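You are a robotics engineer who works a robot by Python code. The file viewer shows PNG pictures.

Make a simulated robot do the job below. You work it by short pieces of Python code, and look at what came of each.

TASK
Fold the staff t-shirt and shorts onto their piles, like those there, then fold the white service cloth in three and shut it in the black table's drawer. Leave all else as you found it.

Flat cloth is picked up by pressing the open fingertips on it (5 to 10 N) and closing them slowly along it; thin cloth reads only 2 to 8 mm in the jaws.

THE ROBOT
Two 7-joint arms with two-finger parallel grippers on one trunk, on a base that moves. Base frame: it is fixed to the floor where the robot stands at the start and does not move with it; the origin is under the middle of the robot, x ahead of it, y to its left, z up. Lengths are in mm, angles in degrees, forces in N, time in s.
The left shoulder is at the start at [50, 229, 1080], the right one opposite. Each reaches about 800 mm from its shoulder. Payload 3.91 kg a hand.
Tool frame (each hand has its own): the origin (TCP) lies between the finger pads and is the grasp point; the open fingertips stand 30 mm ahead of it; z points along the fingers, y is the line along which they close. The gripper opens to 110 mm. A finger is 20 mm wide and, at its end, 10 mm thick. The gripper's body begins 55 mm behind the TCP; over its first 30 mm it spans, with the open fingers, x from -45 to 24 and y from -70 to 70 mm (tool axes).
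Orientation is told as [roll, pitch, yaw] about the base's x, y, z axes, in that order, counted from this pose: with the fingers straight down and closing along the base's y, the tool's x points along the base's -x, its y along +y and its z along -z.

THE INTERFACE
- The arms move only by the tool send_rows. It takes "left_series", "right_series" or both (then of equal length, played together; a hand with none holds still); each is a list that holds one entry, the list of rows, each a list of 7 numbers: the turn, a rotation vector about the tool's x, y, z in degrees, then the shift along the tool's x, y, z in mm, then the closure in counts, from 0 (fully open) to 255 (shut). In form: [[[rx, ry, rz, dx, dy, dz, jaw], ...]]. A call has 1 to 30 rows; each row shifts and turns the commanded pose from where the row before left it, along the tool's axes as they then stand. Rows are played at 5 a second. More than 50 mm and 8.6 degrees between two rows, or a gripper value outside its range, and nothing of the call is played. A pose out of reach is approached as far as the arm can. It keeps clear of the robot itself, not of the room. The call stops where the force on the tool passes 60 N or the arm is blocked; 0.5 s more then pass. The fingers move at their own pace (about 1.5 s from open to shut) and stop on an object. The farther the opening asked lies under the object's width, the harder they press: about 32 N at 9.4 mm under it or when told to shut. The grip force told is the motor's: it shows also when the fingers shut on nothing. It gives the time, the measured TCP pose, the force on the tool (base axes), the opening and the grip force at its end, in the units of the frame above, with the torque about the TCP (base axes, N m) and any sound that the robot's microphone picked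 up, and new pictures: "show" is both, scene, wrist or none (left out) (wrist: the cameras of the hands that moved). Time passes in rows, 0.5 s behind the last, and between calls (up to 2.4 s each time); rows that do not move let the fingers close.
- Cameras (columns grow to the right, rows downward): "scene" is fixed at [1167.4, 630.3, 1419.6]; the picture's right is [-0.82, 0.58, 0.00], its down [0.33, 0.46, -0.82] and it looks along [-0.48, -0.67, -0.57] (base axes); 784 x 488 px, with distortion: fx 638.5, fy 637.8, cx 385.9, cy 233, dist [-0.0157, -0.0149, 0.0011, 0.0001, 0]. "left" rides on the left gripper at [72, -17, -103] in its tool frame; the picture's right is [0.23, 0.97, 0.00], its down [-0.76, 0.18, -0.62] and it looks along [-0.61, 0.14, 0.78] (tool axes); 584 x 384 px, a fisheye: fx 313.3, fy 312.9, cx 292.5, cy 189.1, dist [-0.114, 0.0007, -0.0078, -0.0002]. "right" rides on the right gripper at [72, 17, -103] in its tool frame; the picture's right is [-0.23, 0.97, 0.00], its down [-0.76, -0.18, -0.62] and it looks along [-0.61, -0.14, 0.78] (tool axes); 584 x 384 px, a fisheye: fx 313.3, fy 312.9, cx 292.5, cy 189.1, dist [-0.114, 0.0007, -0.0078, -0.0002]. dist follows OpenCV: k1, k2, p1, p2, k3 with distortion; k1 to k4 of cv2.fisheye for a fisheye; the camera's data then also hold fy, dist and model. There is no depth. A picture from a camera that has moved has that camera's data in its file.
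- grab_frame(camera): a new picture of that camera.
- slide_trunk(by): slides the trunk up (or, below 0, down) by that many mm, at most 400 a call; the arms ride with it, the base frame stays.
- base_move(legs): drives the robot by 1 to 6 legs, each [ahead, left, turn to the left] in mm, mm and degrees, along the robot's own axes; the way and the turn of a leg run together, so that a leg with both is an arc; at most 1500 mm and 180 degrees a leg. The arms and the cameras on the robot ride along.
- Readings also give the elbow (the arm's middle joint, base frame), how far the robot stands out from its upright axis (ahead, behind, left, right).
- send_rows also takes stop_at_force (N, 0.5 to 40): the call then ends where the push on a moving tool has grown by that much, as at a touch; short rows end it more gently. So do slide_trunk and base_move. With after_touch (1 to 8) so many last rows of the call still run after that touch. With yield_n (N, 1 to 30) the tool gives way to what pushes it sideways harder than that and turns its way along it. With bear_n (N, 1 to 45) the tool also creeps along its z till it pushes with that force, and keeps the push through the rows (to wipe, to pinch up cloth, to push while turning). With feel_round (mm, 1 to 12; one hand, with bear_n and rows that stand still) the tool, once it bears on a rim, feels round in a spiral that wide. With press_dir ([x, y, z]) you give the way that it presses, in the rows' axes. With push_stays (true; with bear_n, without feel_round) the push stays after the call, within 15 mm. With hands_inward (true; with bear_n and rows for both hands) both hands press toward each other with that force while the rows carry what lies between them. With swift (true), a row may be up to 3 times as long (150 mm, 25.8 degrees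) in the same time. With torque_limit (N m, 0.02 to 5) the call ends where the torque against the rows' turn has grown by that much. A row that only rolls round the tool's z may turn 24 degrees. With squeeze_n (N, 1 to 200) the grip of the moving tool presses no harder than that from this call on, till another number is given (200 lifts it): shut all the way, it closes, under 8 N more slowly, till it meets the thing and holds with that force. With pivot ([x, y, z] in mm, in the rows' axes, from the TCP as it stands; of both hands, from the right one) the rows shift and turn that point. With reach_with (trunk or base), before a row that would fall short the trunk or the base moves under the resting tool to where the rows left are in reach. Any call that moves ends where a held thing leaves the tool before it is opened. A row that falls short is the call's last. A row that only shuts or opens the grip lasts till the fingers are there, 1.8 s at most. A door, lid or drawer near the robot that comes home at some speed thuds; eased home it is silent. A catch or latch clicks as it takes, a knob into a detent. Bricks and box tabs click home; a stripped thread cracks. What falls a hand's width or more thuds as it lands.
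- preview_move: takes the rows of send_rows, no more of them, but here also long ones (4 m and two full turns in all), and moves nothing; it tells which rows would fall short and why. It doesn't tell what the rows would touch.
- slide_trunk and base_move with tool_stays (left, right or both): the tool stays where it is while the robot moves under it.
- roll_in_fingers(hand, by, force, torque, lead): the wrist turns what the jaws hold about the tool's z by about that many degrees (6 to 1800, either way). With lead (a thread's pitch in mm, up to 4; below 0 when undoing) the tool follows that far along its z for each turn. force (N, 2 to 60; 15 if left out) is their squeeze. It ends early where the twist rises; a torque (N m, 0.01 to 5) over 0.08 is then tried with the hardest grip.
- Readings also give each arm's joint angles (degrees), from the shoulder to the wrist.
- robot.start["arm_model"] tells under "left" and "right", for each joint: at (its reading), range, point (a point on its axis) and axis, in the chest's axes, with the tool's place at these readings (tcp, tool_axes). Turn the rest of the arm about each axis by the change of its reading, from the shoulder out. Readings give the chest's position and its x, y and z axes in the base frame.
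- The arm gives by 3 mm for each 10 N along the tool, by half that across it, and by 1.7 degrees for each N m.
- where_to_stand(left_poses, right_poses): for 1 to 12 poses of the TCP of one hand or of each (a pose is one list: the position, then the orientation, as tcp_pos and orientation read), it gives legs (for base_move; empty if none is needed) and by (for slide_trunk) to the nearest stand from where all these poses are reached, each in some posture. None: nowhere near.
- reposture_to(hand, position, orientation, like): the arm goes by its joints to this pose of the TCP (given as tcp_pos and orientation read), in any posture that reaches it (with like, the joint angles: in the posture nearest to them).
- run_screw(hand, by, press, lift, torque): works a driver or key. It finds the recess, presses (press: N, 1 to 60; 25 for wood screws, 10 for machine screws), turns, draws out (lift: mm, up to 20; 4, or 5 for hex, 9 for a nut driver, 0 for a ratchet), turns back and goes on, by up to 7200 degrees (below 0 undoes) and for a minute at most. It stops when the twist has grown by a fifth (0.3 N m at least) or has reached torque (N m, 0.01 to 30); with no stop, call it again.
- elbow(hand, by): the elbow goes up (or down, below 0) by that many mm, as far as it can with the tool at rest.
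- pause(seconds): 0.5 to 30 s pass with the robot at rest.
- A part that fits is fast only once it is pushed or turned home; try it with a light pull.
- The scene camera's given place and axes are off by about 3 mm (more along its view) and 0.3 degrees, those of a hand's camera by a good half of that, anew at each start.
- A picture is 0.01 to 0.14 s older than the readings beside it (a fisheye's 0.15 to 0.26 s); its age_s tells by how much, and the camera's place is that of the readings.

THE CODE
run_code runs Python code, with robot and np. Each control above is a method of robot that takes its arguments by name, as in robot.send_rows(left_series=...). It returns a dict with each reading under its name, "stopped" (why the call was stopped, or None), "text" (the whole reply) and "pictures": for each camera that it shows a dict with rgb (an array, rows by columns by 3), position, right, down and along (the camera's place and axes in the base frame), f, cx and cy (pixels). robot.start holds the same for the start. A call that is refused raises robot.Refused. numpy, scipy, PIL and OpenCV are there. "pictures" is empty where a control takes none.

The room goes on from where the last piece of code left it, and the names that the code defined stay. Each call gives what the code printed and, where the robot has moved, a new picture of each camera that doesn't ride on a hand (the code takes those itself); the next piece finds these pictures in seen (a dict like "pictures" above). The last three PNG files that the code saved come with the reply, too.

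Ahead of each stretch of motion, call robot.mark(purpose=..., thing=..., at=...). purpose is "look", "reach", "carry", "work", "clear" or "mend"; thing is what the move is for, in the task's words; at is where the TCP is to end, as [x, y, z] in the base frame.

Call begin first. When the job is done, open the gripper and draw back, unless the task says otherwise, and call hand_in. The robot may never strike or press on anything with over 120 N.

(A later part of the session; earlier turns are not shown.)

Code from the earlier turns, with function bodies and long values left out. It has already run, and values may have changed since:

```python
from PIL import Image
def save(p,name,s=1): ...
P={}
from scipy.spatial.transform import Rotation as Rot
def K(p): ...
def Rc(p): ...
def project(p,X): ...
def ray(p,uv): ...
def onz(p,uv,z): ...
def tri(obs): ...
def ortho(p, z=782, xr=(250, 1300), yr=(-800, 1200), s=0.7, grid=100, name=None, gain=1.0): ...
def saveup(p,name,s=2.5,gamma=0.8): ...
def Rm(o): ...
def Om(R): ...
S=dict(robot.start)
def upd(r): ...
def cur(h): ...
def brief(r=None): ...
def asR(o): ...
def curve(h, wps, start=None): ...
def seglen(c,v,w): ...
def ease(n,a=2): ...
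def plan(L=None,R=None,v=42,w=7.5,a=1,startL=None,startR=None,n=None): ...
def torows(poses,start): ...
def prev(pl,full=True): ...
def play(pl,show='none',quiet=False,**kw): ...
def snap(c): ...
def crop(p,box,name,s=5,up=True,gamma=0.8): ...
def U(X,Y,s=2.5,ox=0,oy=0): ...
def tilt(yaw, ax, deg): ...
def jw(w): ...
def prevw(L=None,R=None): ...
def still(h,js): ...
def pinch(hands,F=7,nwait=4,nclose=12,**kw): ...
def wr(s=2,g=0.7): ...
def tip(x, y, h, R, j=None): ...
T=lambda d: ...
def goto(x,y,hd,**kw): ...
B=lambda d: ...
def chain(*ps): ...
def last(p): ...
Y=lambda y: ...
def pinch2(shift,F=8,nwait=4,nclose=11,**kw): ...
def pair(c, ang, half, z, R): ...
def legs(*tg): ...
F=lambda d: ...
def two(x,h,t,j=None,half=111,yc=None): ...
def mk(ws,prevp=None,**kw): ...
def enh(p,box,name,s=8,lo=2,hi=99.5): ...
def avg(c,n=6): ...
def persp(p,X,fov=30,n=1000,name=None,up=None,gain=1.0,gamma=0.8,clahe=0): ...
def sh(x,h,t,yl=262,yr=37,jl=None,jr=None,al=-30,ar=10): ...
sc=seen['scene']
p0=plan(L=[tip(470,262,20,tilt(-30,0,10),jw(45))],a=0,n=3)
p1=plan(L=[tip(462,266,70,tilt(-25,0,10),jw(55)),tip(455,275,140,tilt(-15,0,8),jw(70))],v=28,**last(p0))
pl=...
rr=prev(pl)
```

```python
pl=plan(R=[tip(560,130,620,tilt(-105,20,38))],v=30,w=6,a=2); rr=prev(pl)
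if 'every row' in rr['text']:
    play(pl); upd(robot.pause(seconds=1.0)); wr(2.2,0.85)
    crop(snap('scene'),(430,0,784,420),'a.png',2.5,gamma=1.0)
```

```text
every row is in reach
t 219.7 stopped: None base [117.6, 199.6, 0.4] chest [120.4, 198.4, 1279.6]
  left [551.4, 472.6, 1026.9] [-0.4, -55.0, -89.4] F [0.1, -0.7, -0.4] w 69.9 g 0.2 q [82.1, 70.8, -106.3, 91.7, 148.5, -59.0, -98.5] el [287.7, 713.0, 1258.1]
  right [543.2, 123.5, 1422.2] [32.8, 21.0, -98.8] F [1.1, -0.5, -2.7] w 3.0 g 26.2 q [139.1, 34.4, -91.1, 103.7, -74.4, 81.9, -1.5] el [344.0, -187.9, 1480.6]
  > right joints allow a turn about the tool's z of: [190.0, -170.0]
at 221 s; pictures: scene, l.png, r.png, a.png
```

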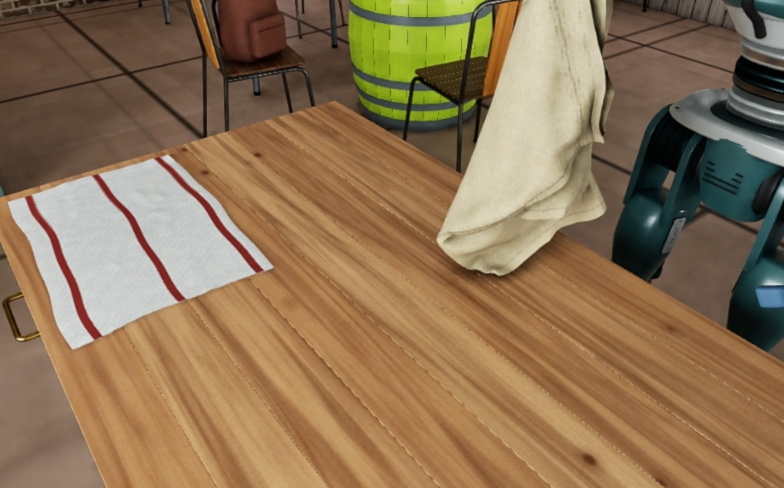

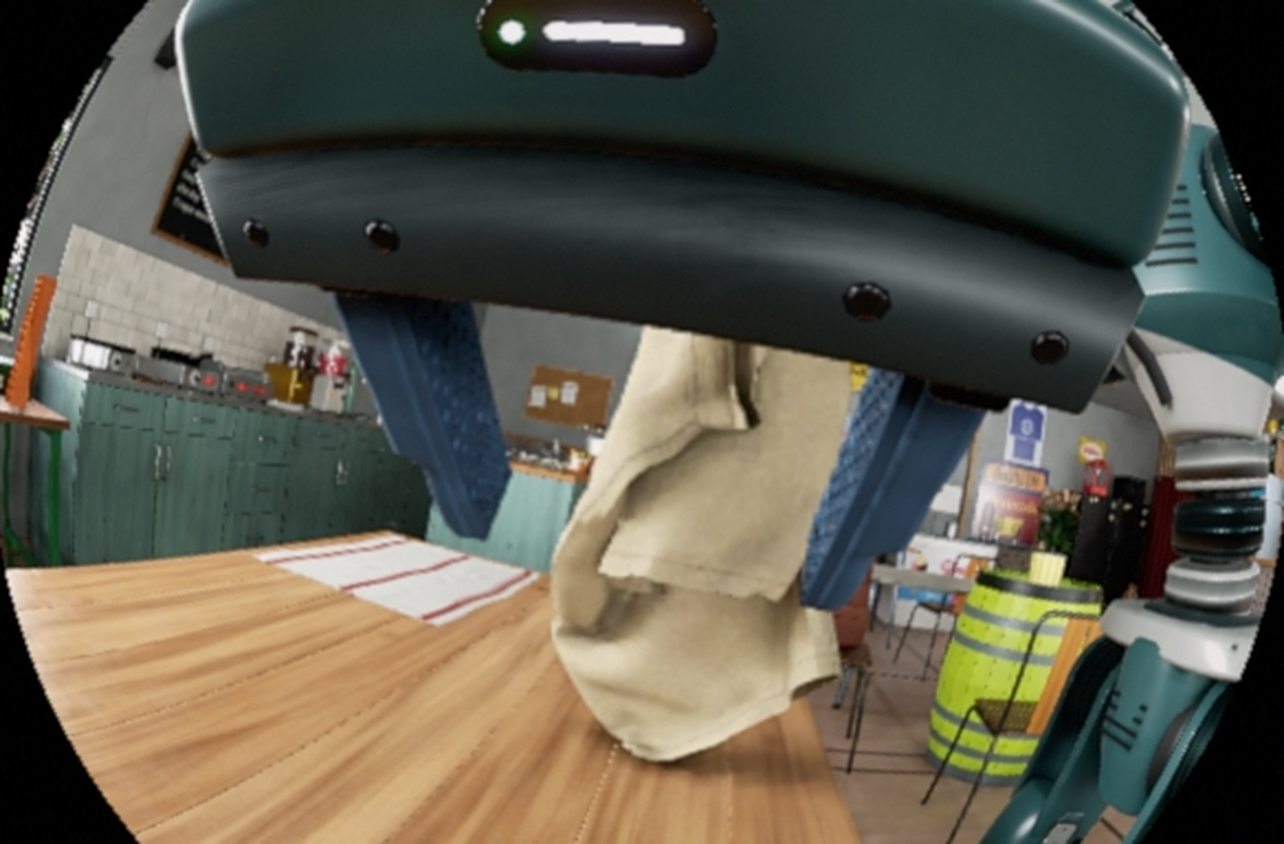

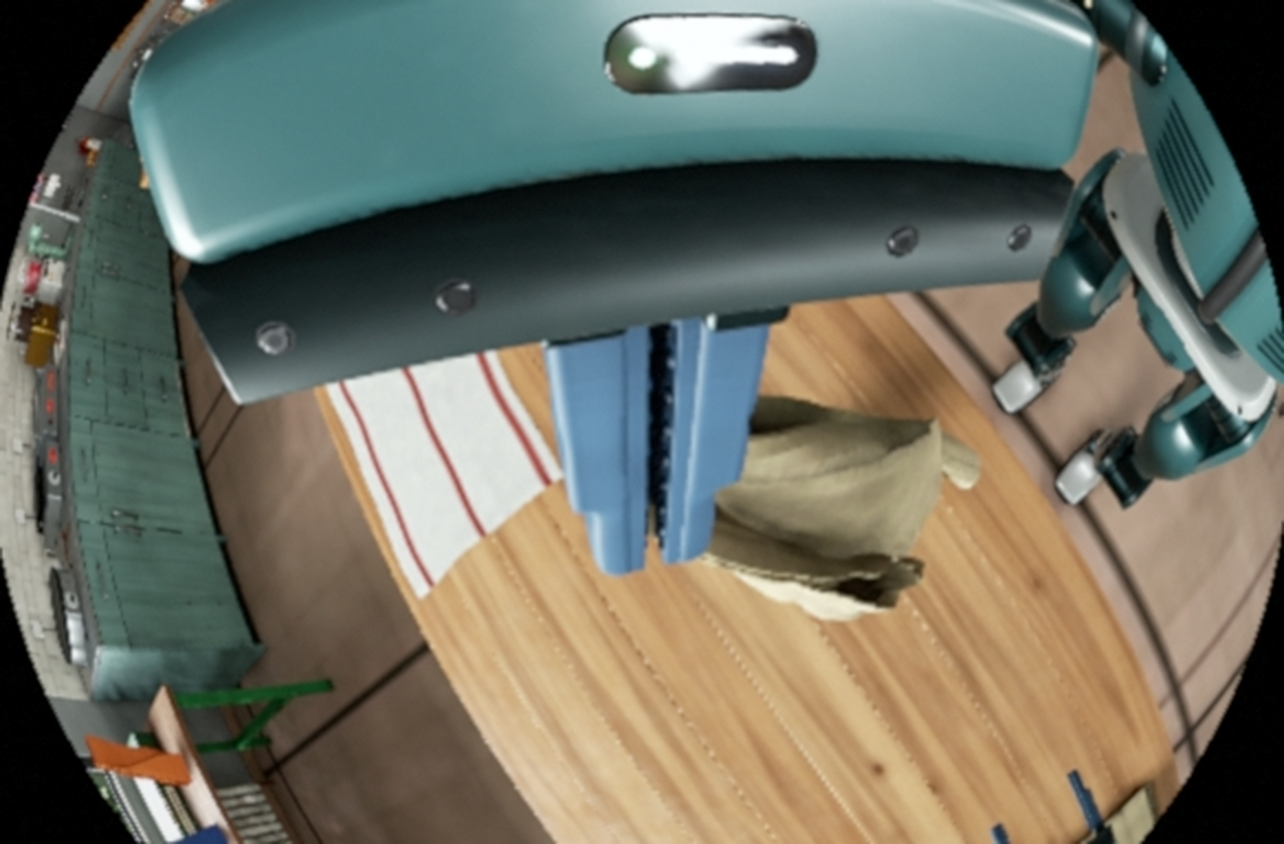

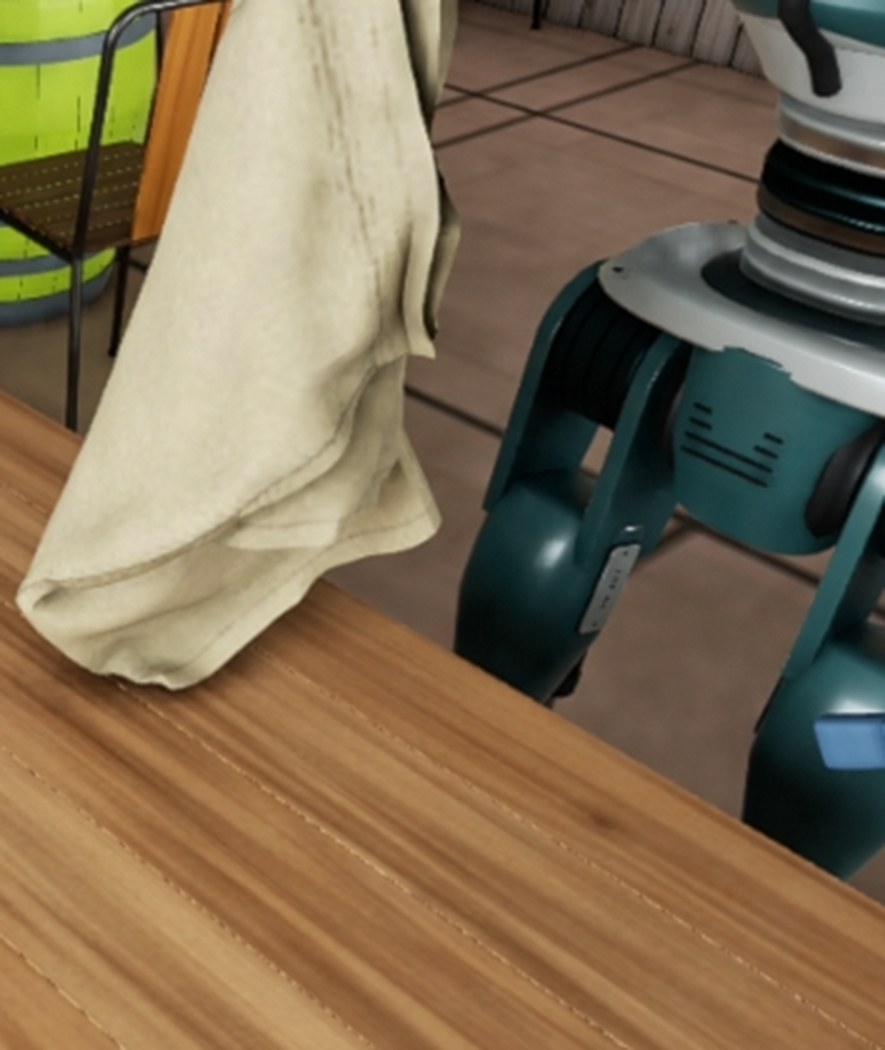

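```python
sc=avg('scene',3); L9=avg('left',4); R9=snap('right')
X,e=tri([(sc,(603.6,141.6)),(L9,U(748,428,2.2))]); print(X,e)
v1=persp(sc,X,12,700,gamma=1.0,clahe=2); v2=persp(L9,X,28,700,gamma=1.0,clahe=2); v3=persp(R9,X,25,700,gamma=1.0,clahe=2,up=[1,0,0])
Image.fromarray(np.hstack([v1['rgb'],v2['rgb']])).save('a.png'); Image.fromarray(v3['rgb']).save('b.png')
```

```text
[ 528.5  199.2 1058.8] [2.4, 2.4]
at 221 s; pictures: a.png, b.png
```

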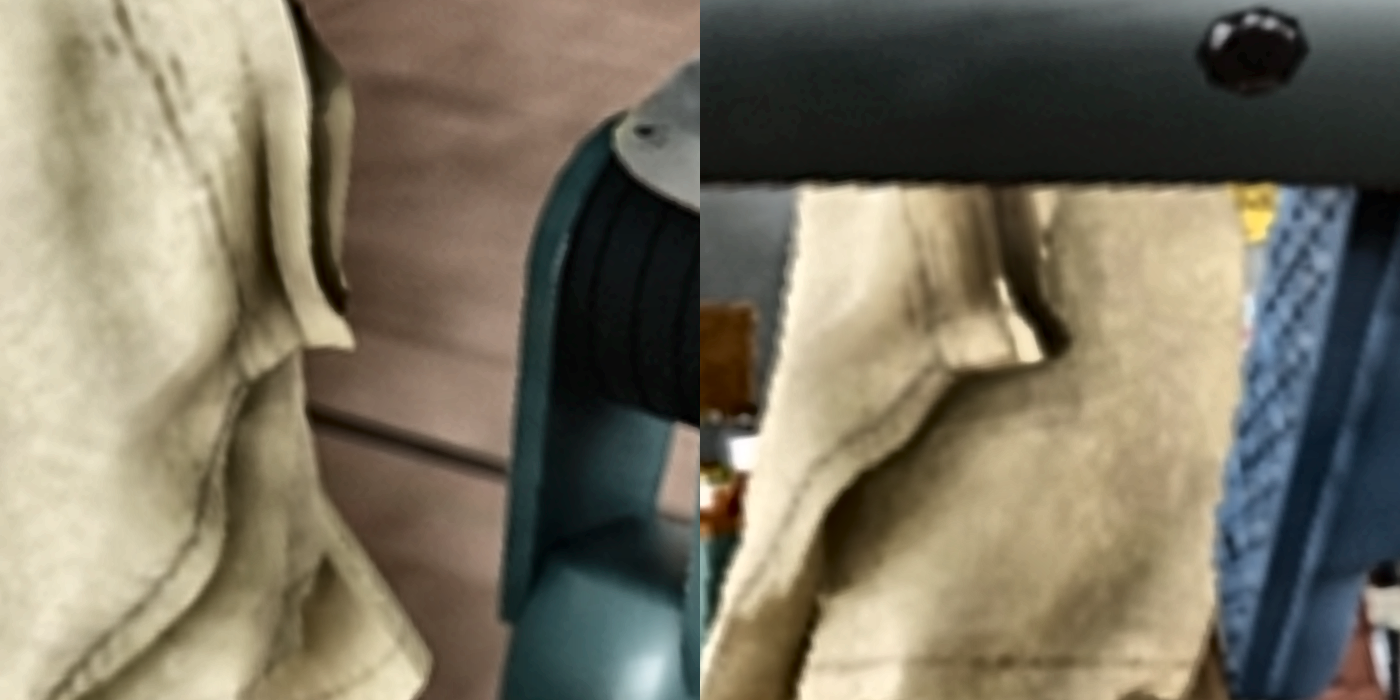

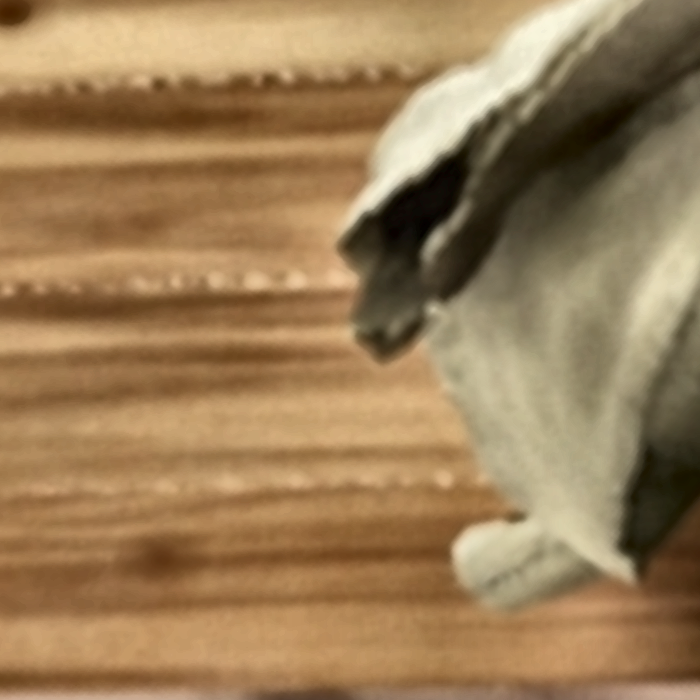

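```python
print('corner',tri([(v1,(354,347)),(v2,(345,358)),(v3,(382,362))]))
print('seam/stitch',tri([(v1,(248,380)),(v2,(245,368))]))
print('mid',tri([(v1,(302,348)),(v2,(315,362))]))
print('side seam 2',tri([(v1,(215,565)),(v2,(130,505))]))
print('edge up',tri([(v1,(320,285)),(v2,(303,282))]))
print('edge up2',tri([(v1,(305,120)),(v3,(338,245))]))
print('right leg hem corner',tri([(sc,(525,217)),(L9,U(600,572,2.2))]),tri([(sc,(565,217)),(L9,U(776,598,2.2))]))
```

```text
corner (array([ 525.9,  193.3, 1056.7]), [4.7, 3.8, 4.0])
seam/stitch (array([ 557.9,  187.5, 1056.2]), [2.3, 2.3])
mid (array([ 537.3,  189.7, 1057.8]), [2.3, 2.3])
side seam 2 (array([ 588.5,  198.5, 1018.2]), [4.4, 4.4])
edge up (array([ 541.1,  198.2, 1079.7]), [1.5, 1.5])
edge up2 (array([ 551.2,  198.9, 1128.7]), [2.2, 2.2])
right leg hem corner (array([605. , 157. , 951.2]), [2.8, 2.8]) (array([501. , 151.6, 935.5]), [21.6, 21.6])
at 221 s; pictures: none, as the robot has not moved
```

```python
for uv in((430,320),(540,520),(640,580)): print(onz(v3,uv,945),end=' ')
print(); print('back layer',[onz(v3,(425,265),z) for z in(1080,1110,1140)],'front',[onz(v3,(338,245),z) for z in(1100,1130)])
RG=tilt(-22,-22,85)
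def tp(p,R,j=None): return (np.array(p,float)-30*R[:,2],R,j)
G=np.array([560,182,1072.])
pl=plan(L=[([490,340,1050],tilt(-50,-50,72),jw(55)),tp(G-50*RG[:,2],RG,jw(48))],v=30,w=6); rr=prev(pl)
prevw(L=[([490,340,1050],tilt(-50,-50,72),jw(55)),tp(G-50*RG[:,2],RG,jw(48)),tp(G,RG),tp([580,300,1150],tilt(-55,-10,65)),tp([600,370,1300],tilt(-90,0,40))]);
```

```text
[545.1 177.3 945. ] [470.3 136.6 945. ] [448.4 100.  945. ] 
back layer [array([ 552. ,  175.7, 1080. ]), array([ 548.9,  174.9, 1110. ]), array([ 545.8,  174.1, 1140. ])] front [array([ 555.7,  199.4, 1100. ]), array([ 552.3,  197. , 1130. ])]
every row is in reach
left hand would fall short: row 4, 5 (row 4: joint 5, 7 at its end (1 is at the shoulder); short by 70.0 mm and 23.0 degrees; another posture of the arm reaches the last pose; with reach_with the robot looks for a place from which the rows are in reach)
at 221 s; pictures: scene
```

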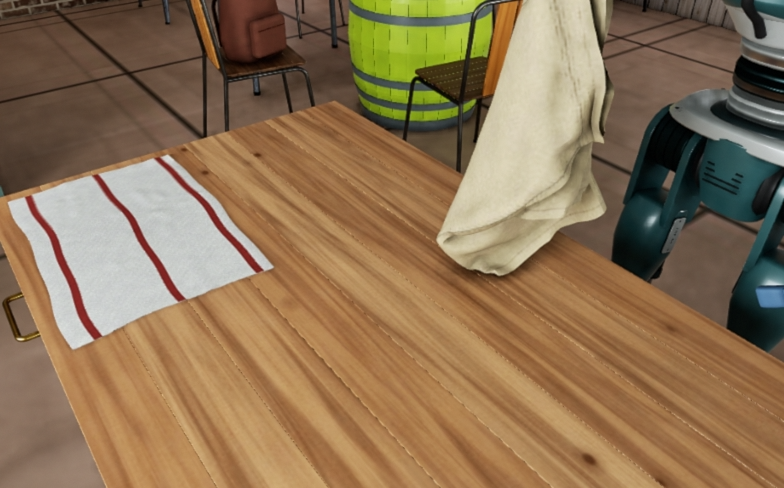

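```python
from scipy.optimize import least_squares
AM=robot.start['arm_model']
def fk(h,q,chest=None):
    m=AM[h]; R=np.eye(3); t=np.zeros(3); pts=[]
    for i in range(7):
        a=np.array(m['axis'][i],float); a/=np.linalg.norm(a); p=np.array(m['point'][i],float)
        pts.append(R@p+t)
        Ri=Rot.from_rotvec(a*np.radians(q[i]-m['at'][i])).as_matrix(); t=t+R@(p-Ri@p); R=R@Ri
    c,A=chest or (np.array(S['chest position']),np.array(S['chest axes']).T)
    return c+A@(R@np.array(m['tcp'])+t),A@R@np.array(m['tool_axes']).T,[c+A@x for x in pts]
print(fk('left',S['left_joint angles'])[0],S['left_tcp_pos'],Om(fk('left',S['left_joint angles'])[1]))
def ik(h,p,R,q0,chest=None,w=0.03):
    rg=np.array(AM[h]['range']); q0=np.clip(np.array(q0,float),rg[:,0]+.01,rg[:,1]-.01)
    def f(q):
        a,B,_=fk(h,q,chest); return np.r_[a-p,Rot.from_matrix(B.T@R).as_rotvec(degrees=True)*3,w*(q-q0)]
    s=least_squares(f,q0,bounds=(rg[:,0],rg[:,1])); return s.x,np.linalg.norm(s.fun[:6])
def sim(h,poses,q=None,chest=None,every=3):
    q=S[h+'_joint angles'] if q is None else q
    for i,(p,R,_) in enumerate(poses):
        q,e=ik(h,p,R,q,chest)
        if i%every==0 or i==len(poses)-1: print(i,p,q,round(e,1))
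    return q
pl=plan(L=[([490,340,1050],tilt(-50,-50,72),jw(55)),tp(G-50*RG[:,2],RG,jw(48)),tp(G,RG),tp([580,300,1150],tilt(-55,-10,65)),tp([600,370,1300],tilt(-90,0,40))],v=30,w=6)
sim('left',pl['left']);
```

```text
[ 551.2  473.6 1026.9] [551.4, 472.5, 1026.9] [ -0.2 -55.  -89.5]
0 [ 545.   465.1 1027.9] [  81.5   72.6 -106.4   95.5  149.2  -54.8  -97.5] 0.0
3 [ 511.4  414.8 1035.9] [  76.5   80.9 -107.1  116.4  154.6  -27.   -96.5] 0.0
6 [ 491.8  356.1 1046.9] [ 36.9  78.9 -73.7 132.2 157.5   3.4 -99.3] 0.1
9 [ 487.5  281.9 1064.4] [  29.    59.4  -73.6  140.1  149.8   40.2 -102.9] 0.0
12 [ 486.2  211.3 1079. ] [  22.7   31.7  -76.4  134.5  133.4   66.8 -109.9] 0.0
15 [ 538.7  199.7 1078.6] [  31.6   28.5  -73.9  127.9  146.6   67.3 -118. ] 0.0
18 [ 546.2  244.9 1108.8] [  30.3   30.9  -61.3  136.   164.    75.3 -146.5] 0.2
21 [ 551.4  296.7 1153. ] [  27.1   26.6  -50.5  141.4  164.    88.8 -172. ] 24.1
24 [ 560.6  327.9 1201.1] [  41.8   34.7  -60.8  143.5  164.    97.2 -172. ] 72.5
27 [ 571.2  353.5 1263.1] [  57.2   44.9  -72.2  144.   164.    95.  -172. ] 131.2
30 [ 580.7  370.  1323. ] [  81.    61.2  -91.9  144.   164.    77.5 -172. ] 179.4
at 221 s; pictures: none, as the robot has not moved
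```

```python
W1=([490,340,1050],tilt(-50,-50,72),jw(55)); W2=tp(G-50*RG[:,2],RG,jw(48)); W3=tp(G,RG)
back=[([520,270,1085],tilt(-48,-48,75)),([545,370,1120],tilt(-80,-80,58)),tp([570,400,1220],tilt(-90,-50,35)),tp([600,440,1330],tilt(-90,0,38))]
pl=plan(L=[W1,W2,W3]+back,v=30,w=6); sim('left',pl['left']); prev(pl);
```

```text
0 [ 545.   465.1 1027.9] [  81.5   72.6 -106.4   95.5  149.2  -54.7  -97.5] 0.0
3 [ 511.2  414.4 1036. ] [  76.5   80.9 -107.1  116.5  154.7  -26.8  -96.6] 0.0
6 [ 491.7  355.3 1047. ] [ 36.7  78.7 -73.6 132.4 157.    3.8 -98.9] 0.1
9 [ 487.5  280.4 1064.8] [  29.1   58.9  -73.8  140.1  149.6   40.9 -102.9] 0.0
12 [ 486.6  210.3 1078.9] [  22.9   31.5  -76.5  134.3  133.5   66.9 -109.9] 0.0
15 [ 529.5  205.3 1076. ] [  31.6   35.5  -73.6  130.1  149.    55.6 -110.2] 0.0
18 [ 520.1  265.8 1084.2] [  53.5   59.7  -86.8  135.3  164.    30.8 -101.6] 0.1
21 [ 528.8  320.  1096.6] [  99.8   68.1 -125.4  128.5  164.     0.1  -89.5] 0.0
24 [ 544.   366.8 1117.4] [ 117.6   66.3 -135.7  115.3  158.3  -31.3  -82.8] 0.0
27 [ 551.2  392.3 1165.5] [ 140.3   63.  -147.   117.8  141.   -35.7  -66.2] 0.0
30 [ 557.8  410.9 1236.4] [ 155.6   58.2 -147.   118.4  126.8  -45.6  -52. ] 0.0
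33 [ 569.   427.9 1299.9] [ 165.7   49.6 -147.   116.7  118.3  -52.4  -43.7] 0.0
36 [ 581.5  440.  1353.6] [ 170.    41.9 -145.6  113.1  111.9  -58.2  -40.2] 0.0
every row is in reach
at 221 s; pictures: scene
```

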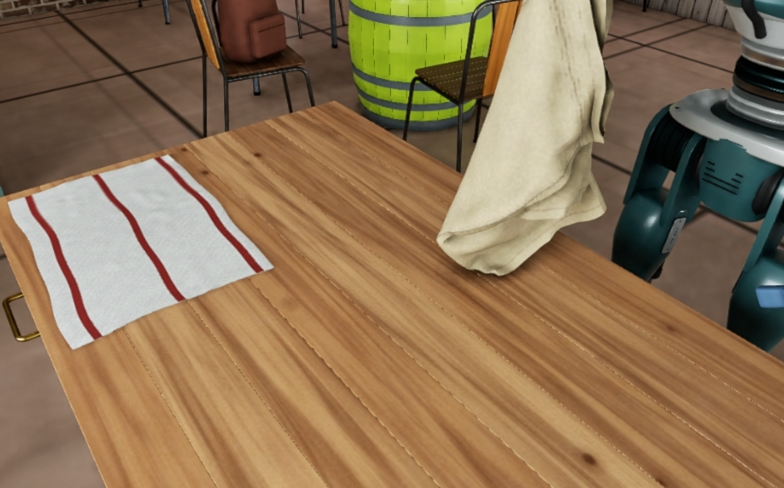

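```python
robot.mark(purpose="reach",thing="staff shorts",at=[532,193,1075])
pl=plan(L=[W1,W2],v=30,w=6); play(pl)
L10=snap('left'); saveup(L10,'l.png',2.2,0.85); sc=snap('scene'); crop(sc,(500,0,784,260),'a.png',3.5,gamma=1.0); saveup(snap('right'),'r.png',2.2,0.85)
```

```text
t 224.0 stopped: None base [117.6, 199.6, 0.4] chest [120.4, 198.3, 1279.3]
  left [483.6, 212.0, 1077.9] [1.9, -85.1, -24.0] F [0.6, 0.4, 0.3] w 48.4 g 0.1 q [20.9, 31.8, -75.2, 134.7, 132.9, 65.7, -110.8] el [269.5, 574.9, 1027.5]
  right [541.8, 124.3, 1421.8] [33.0, 20.8, -98.8] F [0.8, 0.0, -2.2] w 3.0 g 25.1 q [139.8, 34.5, -92.0, 103.8, -73.9, 81.2, -1.8] el [343.6, -192.2, 1484.5]
  > left joints allow a turn about the tool's z of: [120.0, -90.0]
at 225 s; pictures: scene, l.png, a.png, r.png
```

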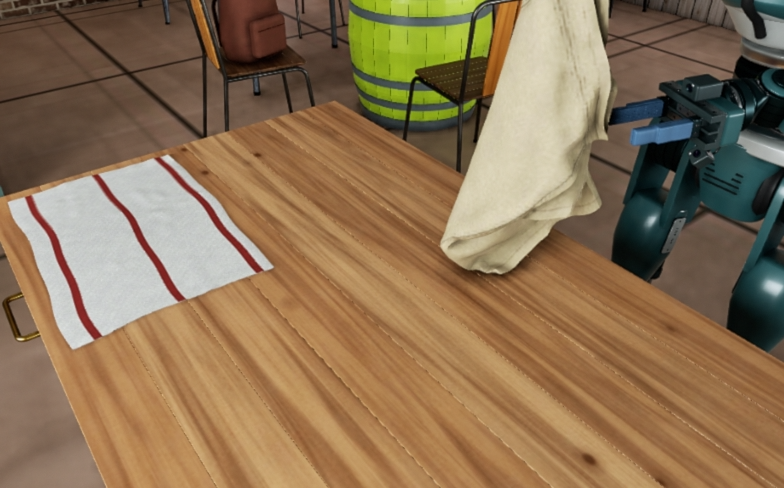

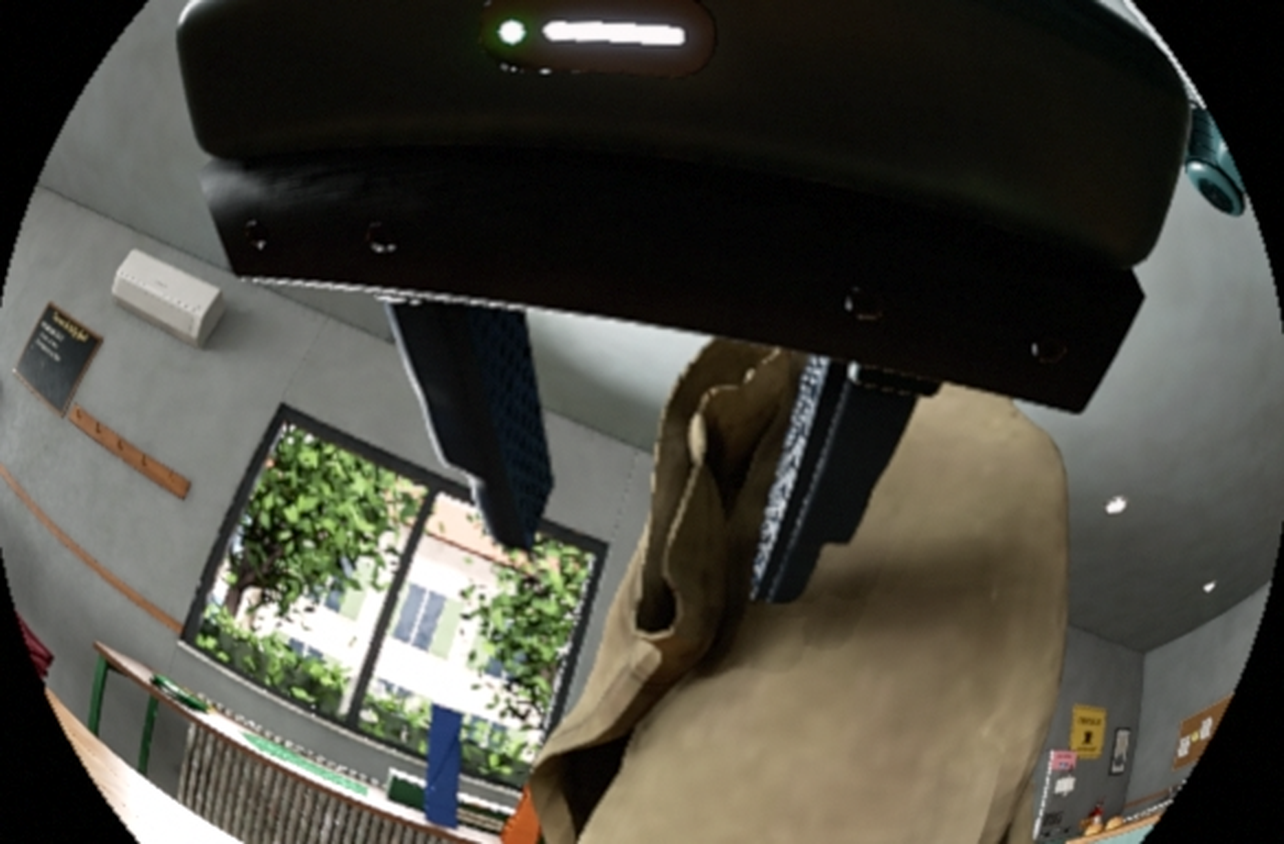

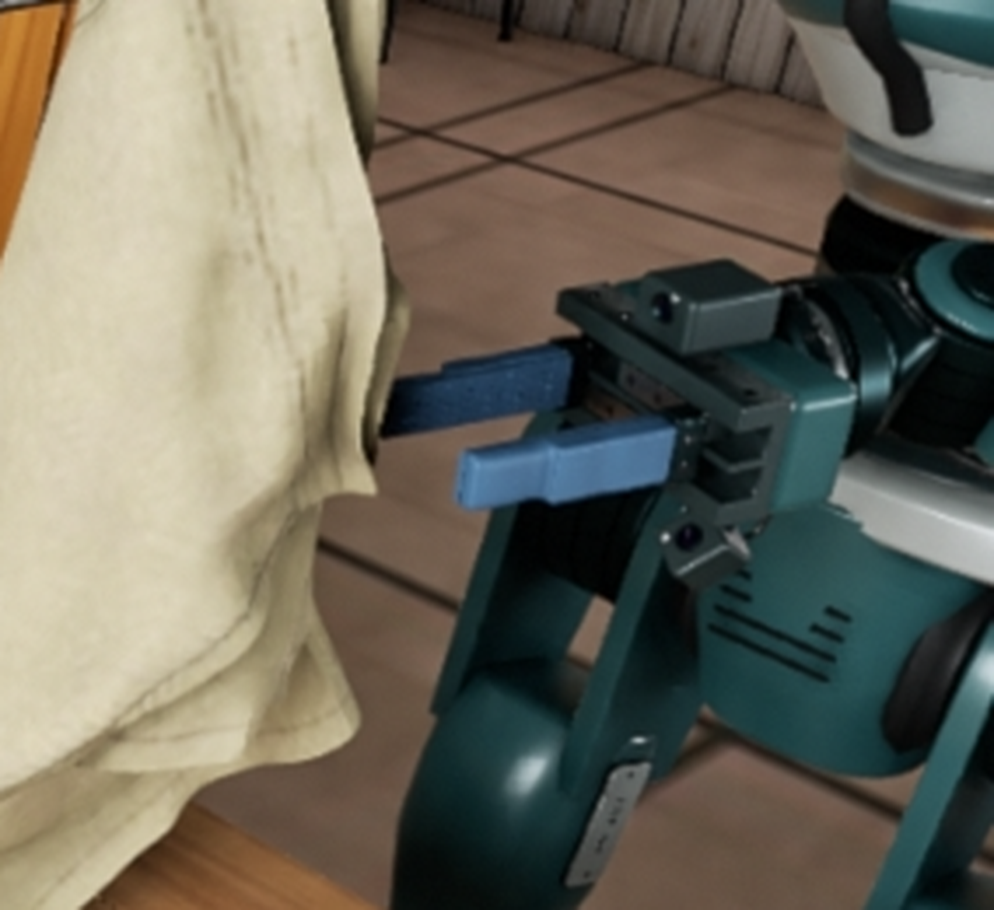

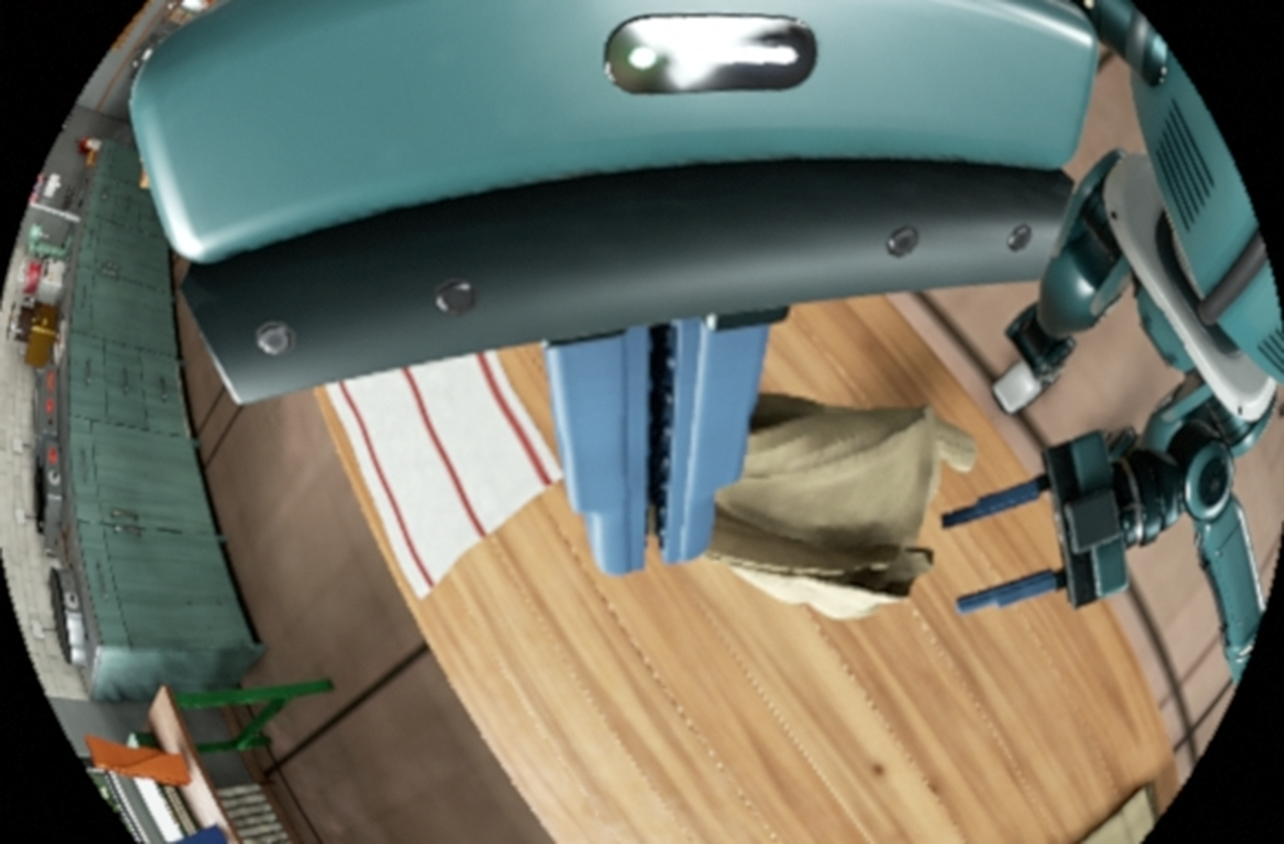

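```python
C,e=tri([(L10,U(643,636,2.2)),(sc,(607.1,140.6))]); print(C,e)
p,R=cur('left'); print('in tool',R.T@(C-p))
pl=plan(L=[tp([556,184,1071],RG,jw(44))],v=14,a=1); play(pl)
L11=snap('left'); saveup(L11,'l.png',2.2,0.7); sc=snap('scene'); crop(sc,(500,0,784,260),'a.png',3.5,gamma=1.0); persp(snap('right'),[545,185,1070],30,800,'r.png',up=[1,0,0]);
```

```text
[ 512.9  194.5 1054.8] [1.2, 1.2]
in tool [20.1 -5.2 35.6]
t 227.0 stopped: None base [117.6, 199.6, 0.4] chest [120.5, 198.3, 1279.3]
  left [528.8, 195.8, 1074.7] [-3.0, -85.0, -19.1] F [0.3, 0.4, 0.9] w 44.2 g 0.0 q [25.9, 27.9, -72.2, 126.9, 138.7, 62.2, -110.0] el [299.7, 554.8, 1028.8]
  right [542.2, 124.3, 1422.1] [33.0, 20.8, -98.8] F [0.2, -1.0, -2.5] w 3.0 g 25.9 q [139.8, 34.5, -92.0, 103.7, -73.9, 81.3, -1.8] el [343.6, -192.2, 1484.5]
  > left joints allow a turn about the tool's z of: [120.0, -100.0]
at 228 s; pictures: scene, l.png, a.png, r.png
```

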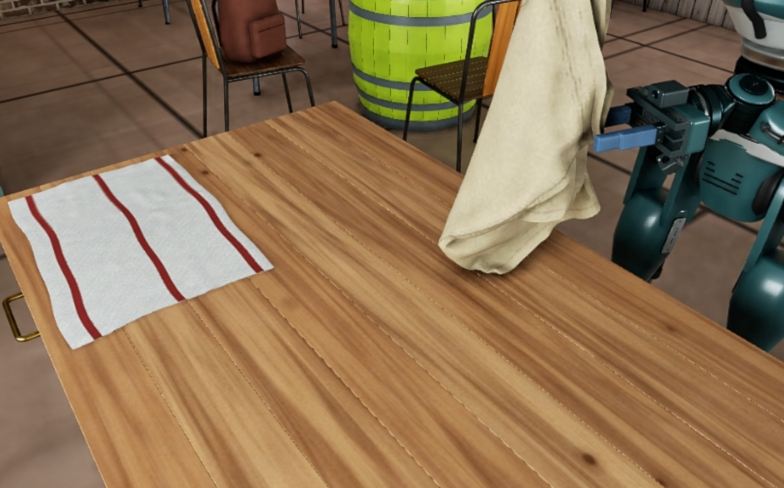

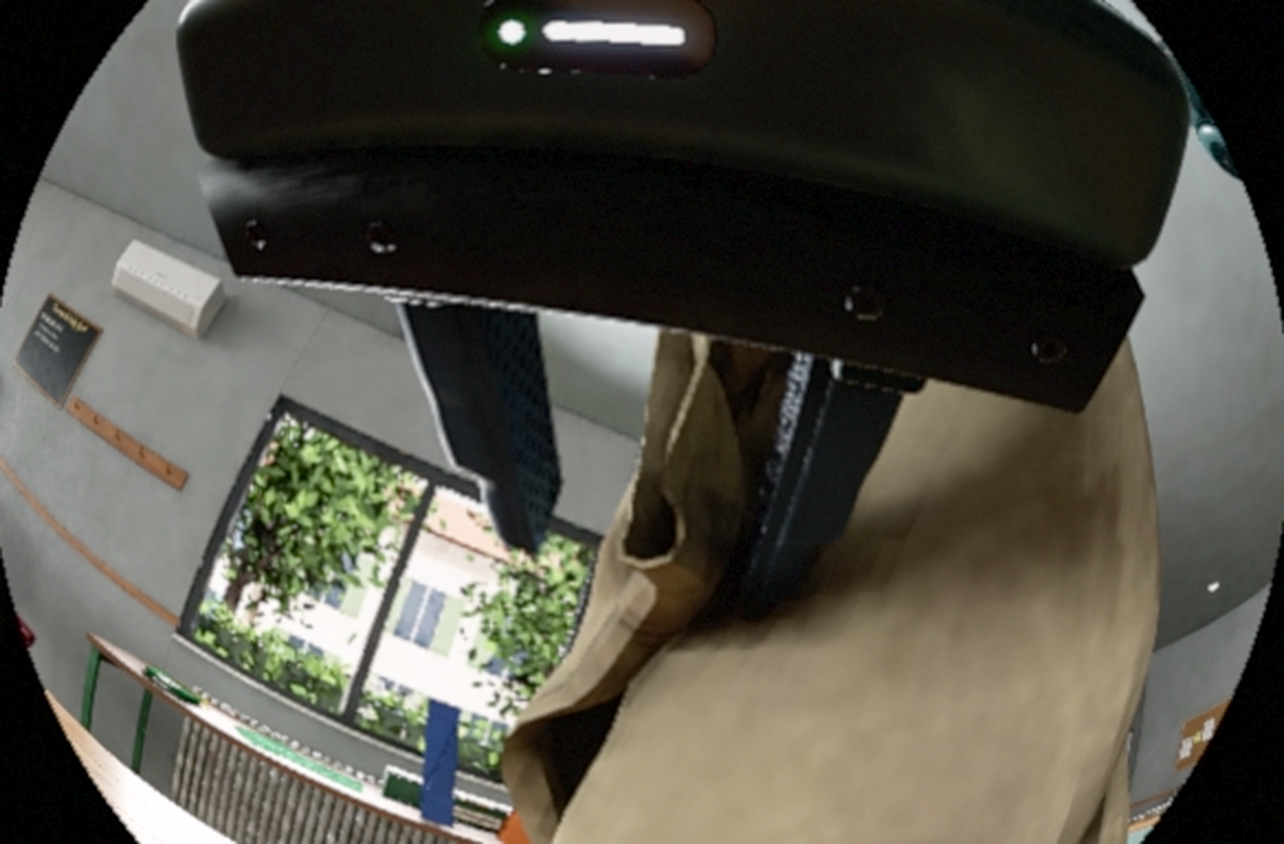

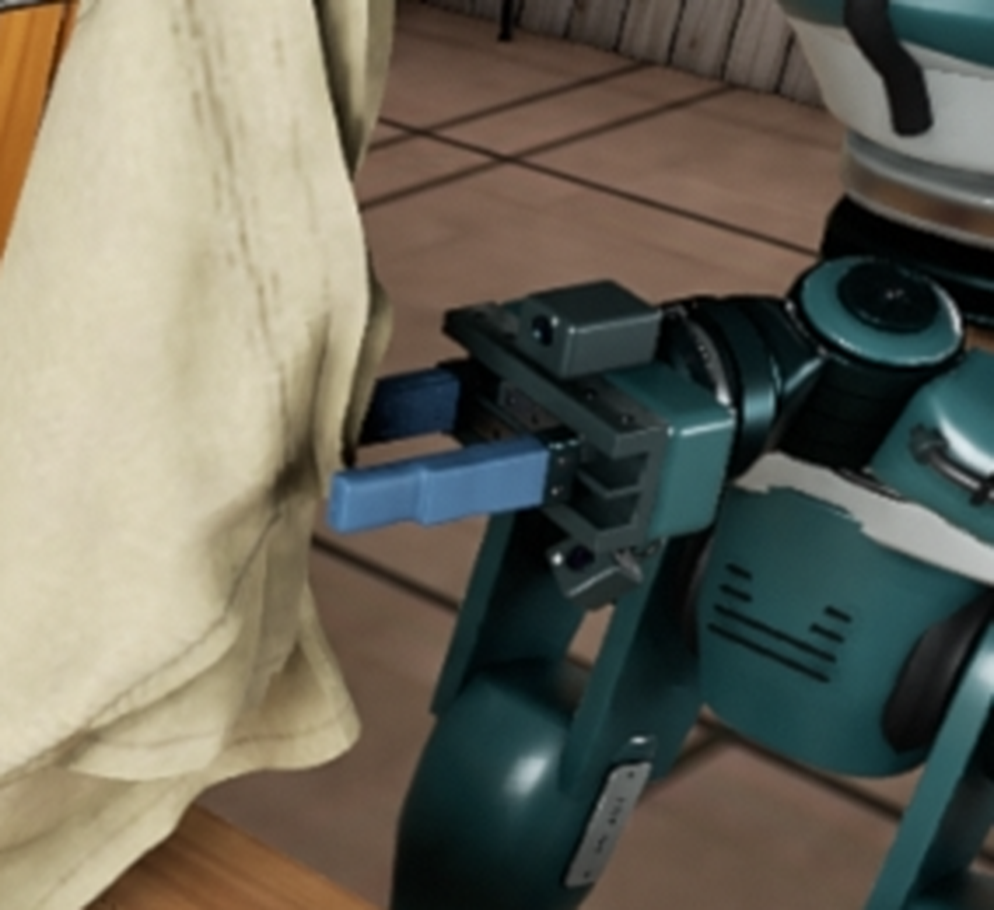

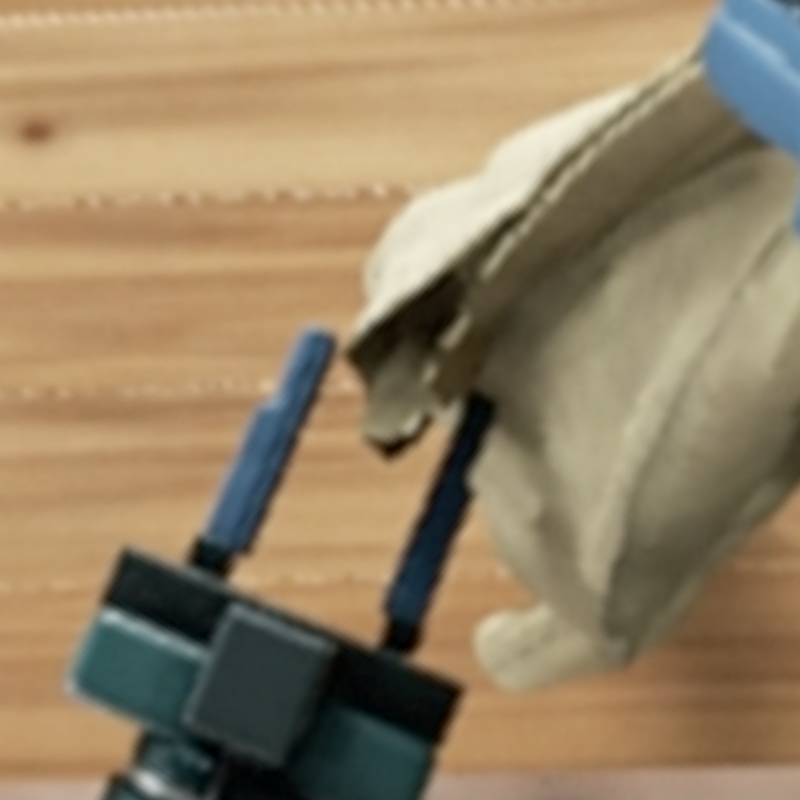

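```python
p0=plan(L=[tp([565,183,1067],RG,jw(38))],a=0,n=2)
p1=plan(L=[tp([566,184,1067],RG,255)],a=0,n=5,**last(p0))
play(chain(p0,p1,{'left':[p1['left'][-1]]*2}))
snap('left'); saveup(P['left'],'l.png',2.2,0.7); persp(snap('right'),[545,185,1070],30,800,'r.png',up=[1,0,0]);
Lw=[([535,265,1090],tilt(-48,-48,75)),([555,350,1140],tilt(-80,-80,58)),tp([580,360,1230],tilt(-90,-50,38)),tp([620,350,1325],tilt(-90,0,38))]
Rw=[tip(560,110,605,tilt(-85,20,38)),tip(565,80,580,tilt(-55,15,38)),tip(590,55,560,tilt(-25,10,38)),tip(620,35,545,tilt(5,0,40))]
for a,b in zip(Lw,Rw): print(np.linalg.norm(np.array(a[0])+30*a[1][:,2]-b[0]-30*b[1][:,2]))
pl=plan(L=Lw,R=Rw,v=26,w=6,a=2); prev(pl);
```

```text
t 236.0 stopped: None base [117.6, 199.6, 0.4] chest [120.5, 198.3, 1279.3]
  left [537.3, 194.7, 1069.1] [2.4, -85.1, -24.5] F [0.5, -0.5, 0.5] w 3.6 g 9.4 q [26.5, 27.9, -71.9, 124.9, 138.7, 60.7, -109.2] el [302.1, 552.9, 1027.3]
  right [542.2, 124.2, 1422.1] [33.0, 20.8, -98.8] F [0.6, -0.9, -2.8] w 3.0 g 25.6 q [139.8, 34.5, -92.0, 103.7, -73.9, 81.3, -1.8] el [343.6, -192.2, 1484.5]
  > left joints allow a turn about the tool's z of: [120.0, -110.0]
330.92423520687487
340.11309115592337
324.38403166617184
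315.0
every row is in reach
at 236 s; pictures: scene, l.png, r.png
```

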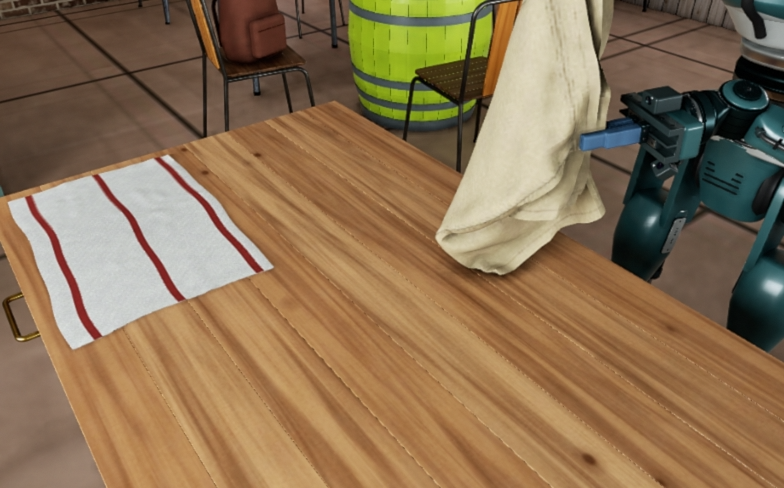

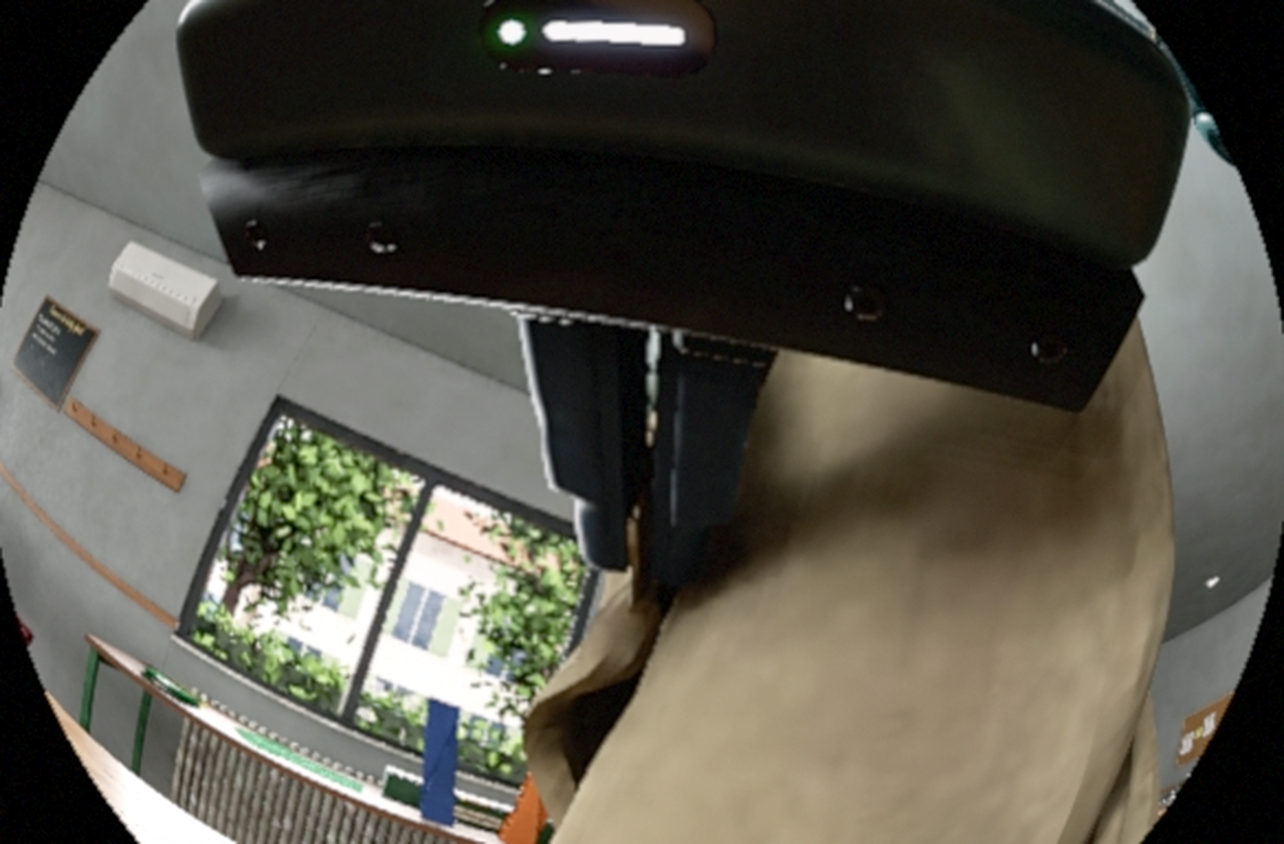

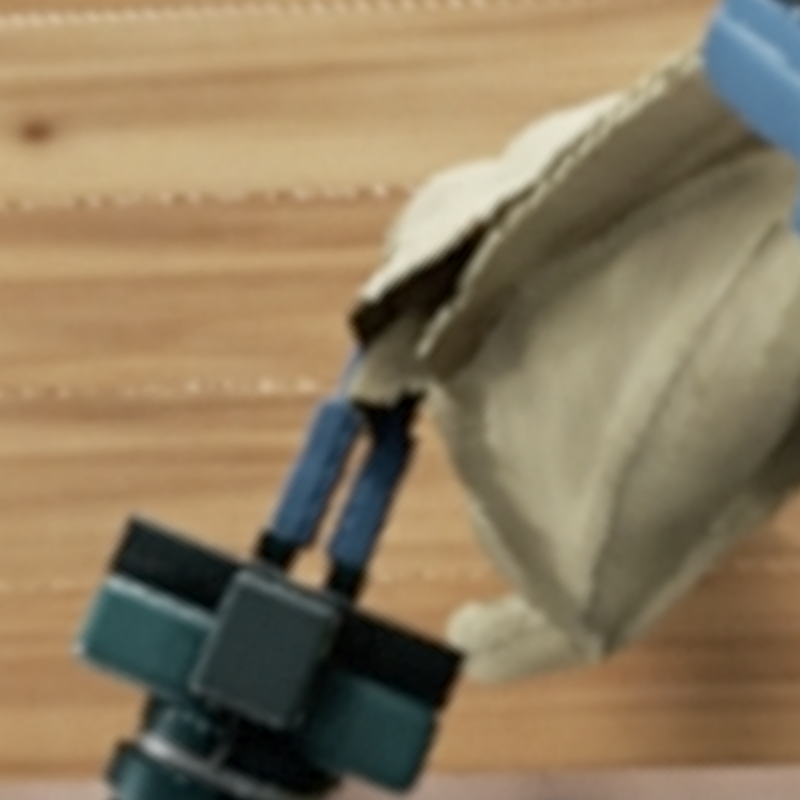

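```python
robot.mark(purpose="work",thing="staff shorts",at=[600,350,1350])
Lw[1]=([555,338,1145],tilt(-80,-80,58))
pl=plan(L=Lw,R=Rw,v=26,w=6,a=2); rr=prev(pl)
if 'every row' in rr['text']:
    play(pl); wr(2,0.85); crop(snap('scene'),(400,0,784,400),'a.png',2.5,gamma=1.0)
```

```text
every row is in reach
t 241.3 stopped: None base [117.6, 199.6, 0.4] chest [120.5, 198.3, 1280.1]
  left [603.3, 349.4, 1349.6] [37.9, 0.1, -89.7] F [0.9, -0.9, -1.7] w 3.6 g 8.9 q [147.9, 36.4, -119.2, 107.5, 101.0, -69.7, -24.9] el [314.4, 597.9, 1495.6]
  right [599.6, 34.8, 1347.7] [-3.9, -39.7, 6.2] F [0.4, 0.3, -0.4] w 3.0 g 25.7 q [130.0, 43.9, -96.5, 110.3, -92.0, 83.9, -118.3] el [353.8, -230.6, 1431.0]
  > left joints allow a turn about the tool's z of: [140.0, -200.0]
  > right joints allow a turn about the tool's z of: [290.0, -50.0]
at 243 s; pictures: scene, l.png, r.png, a.png
```

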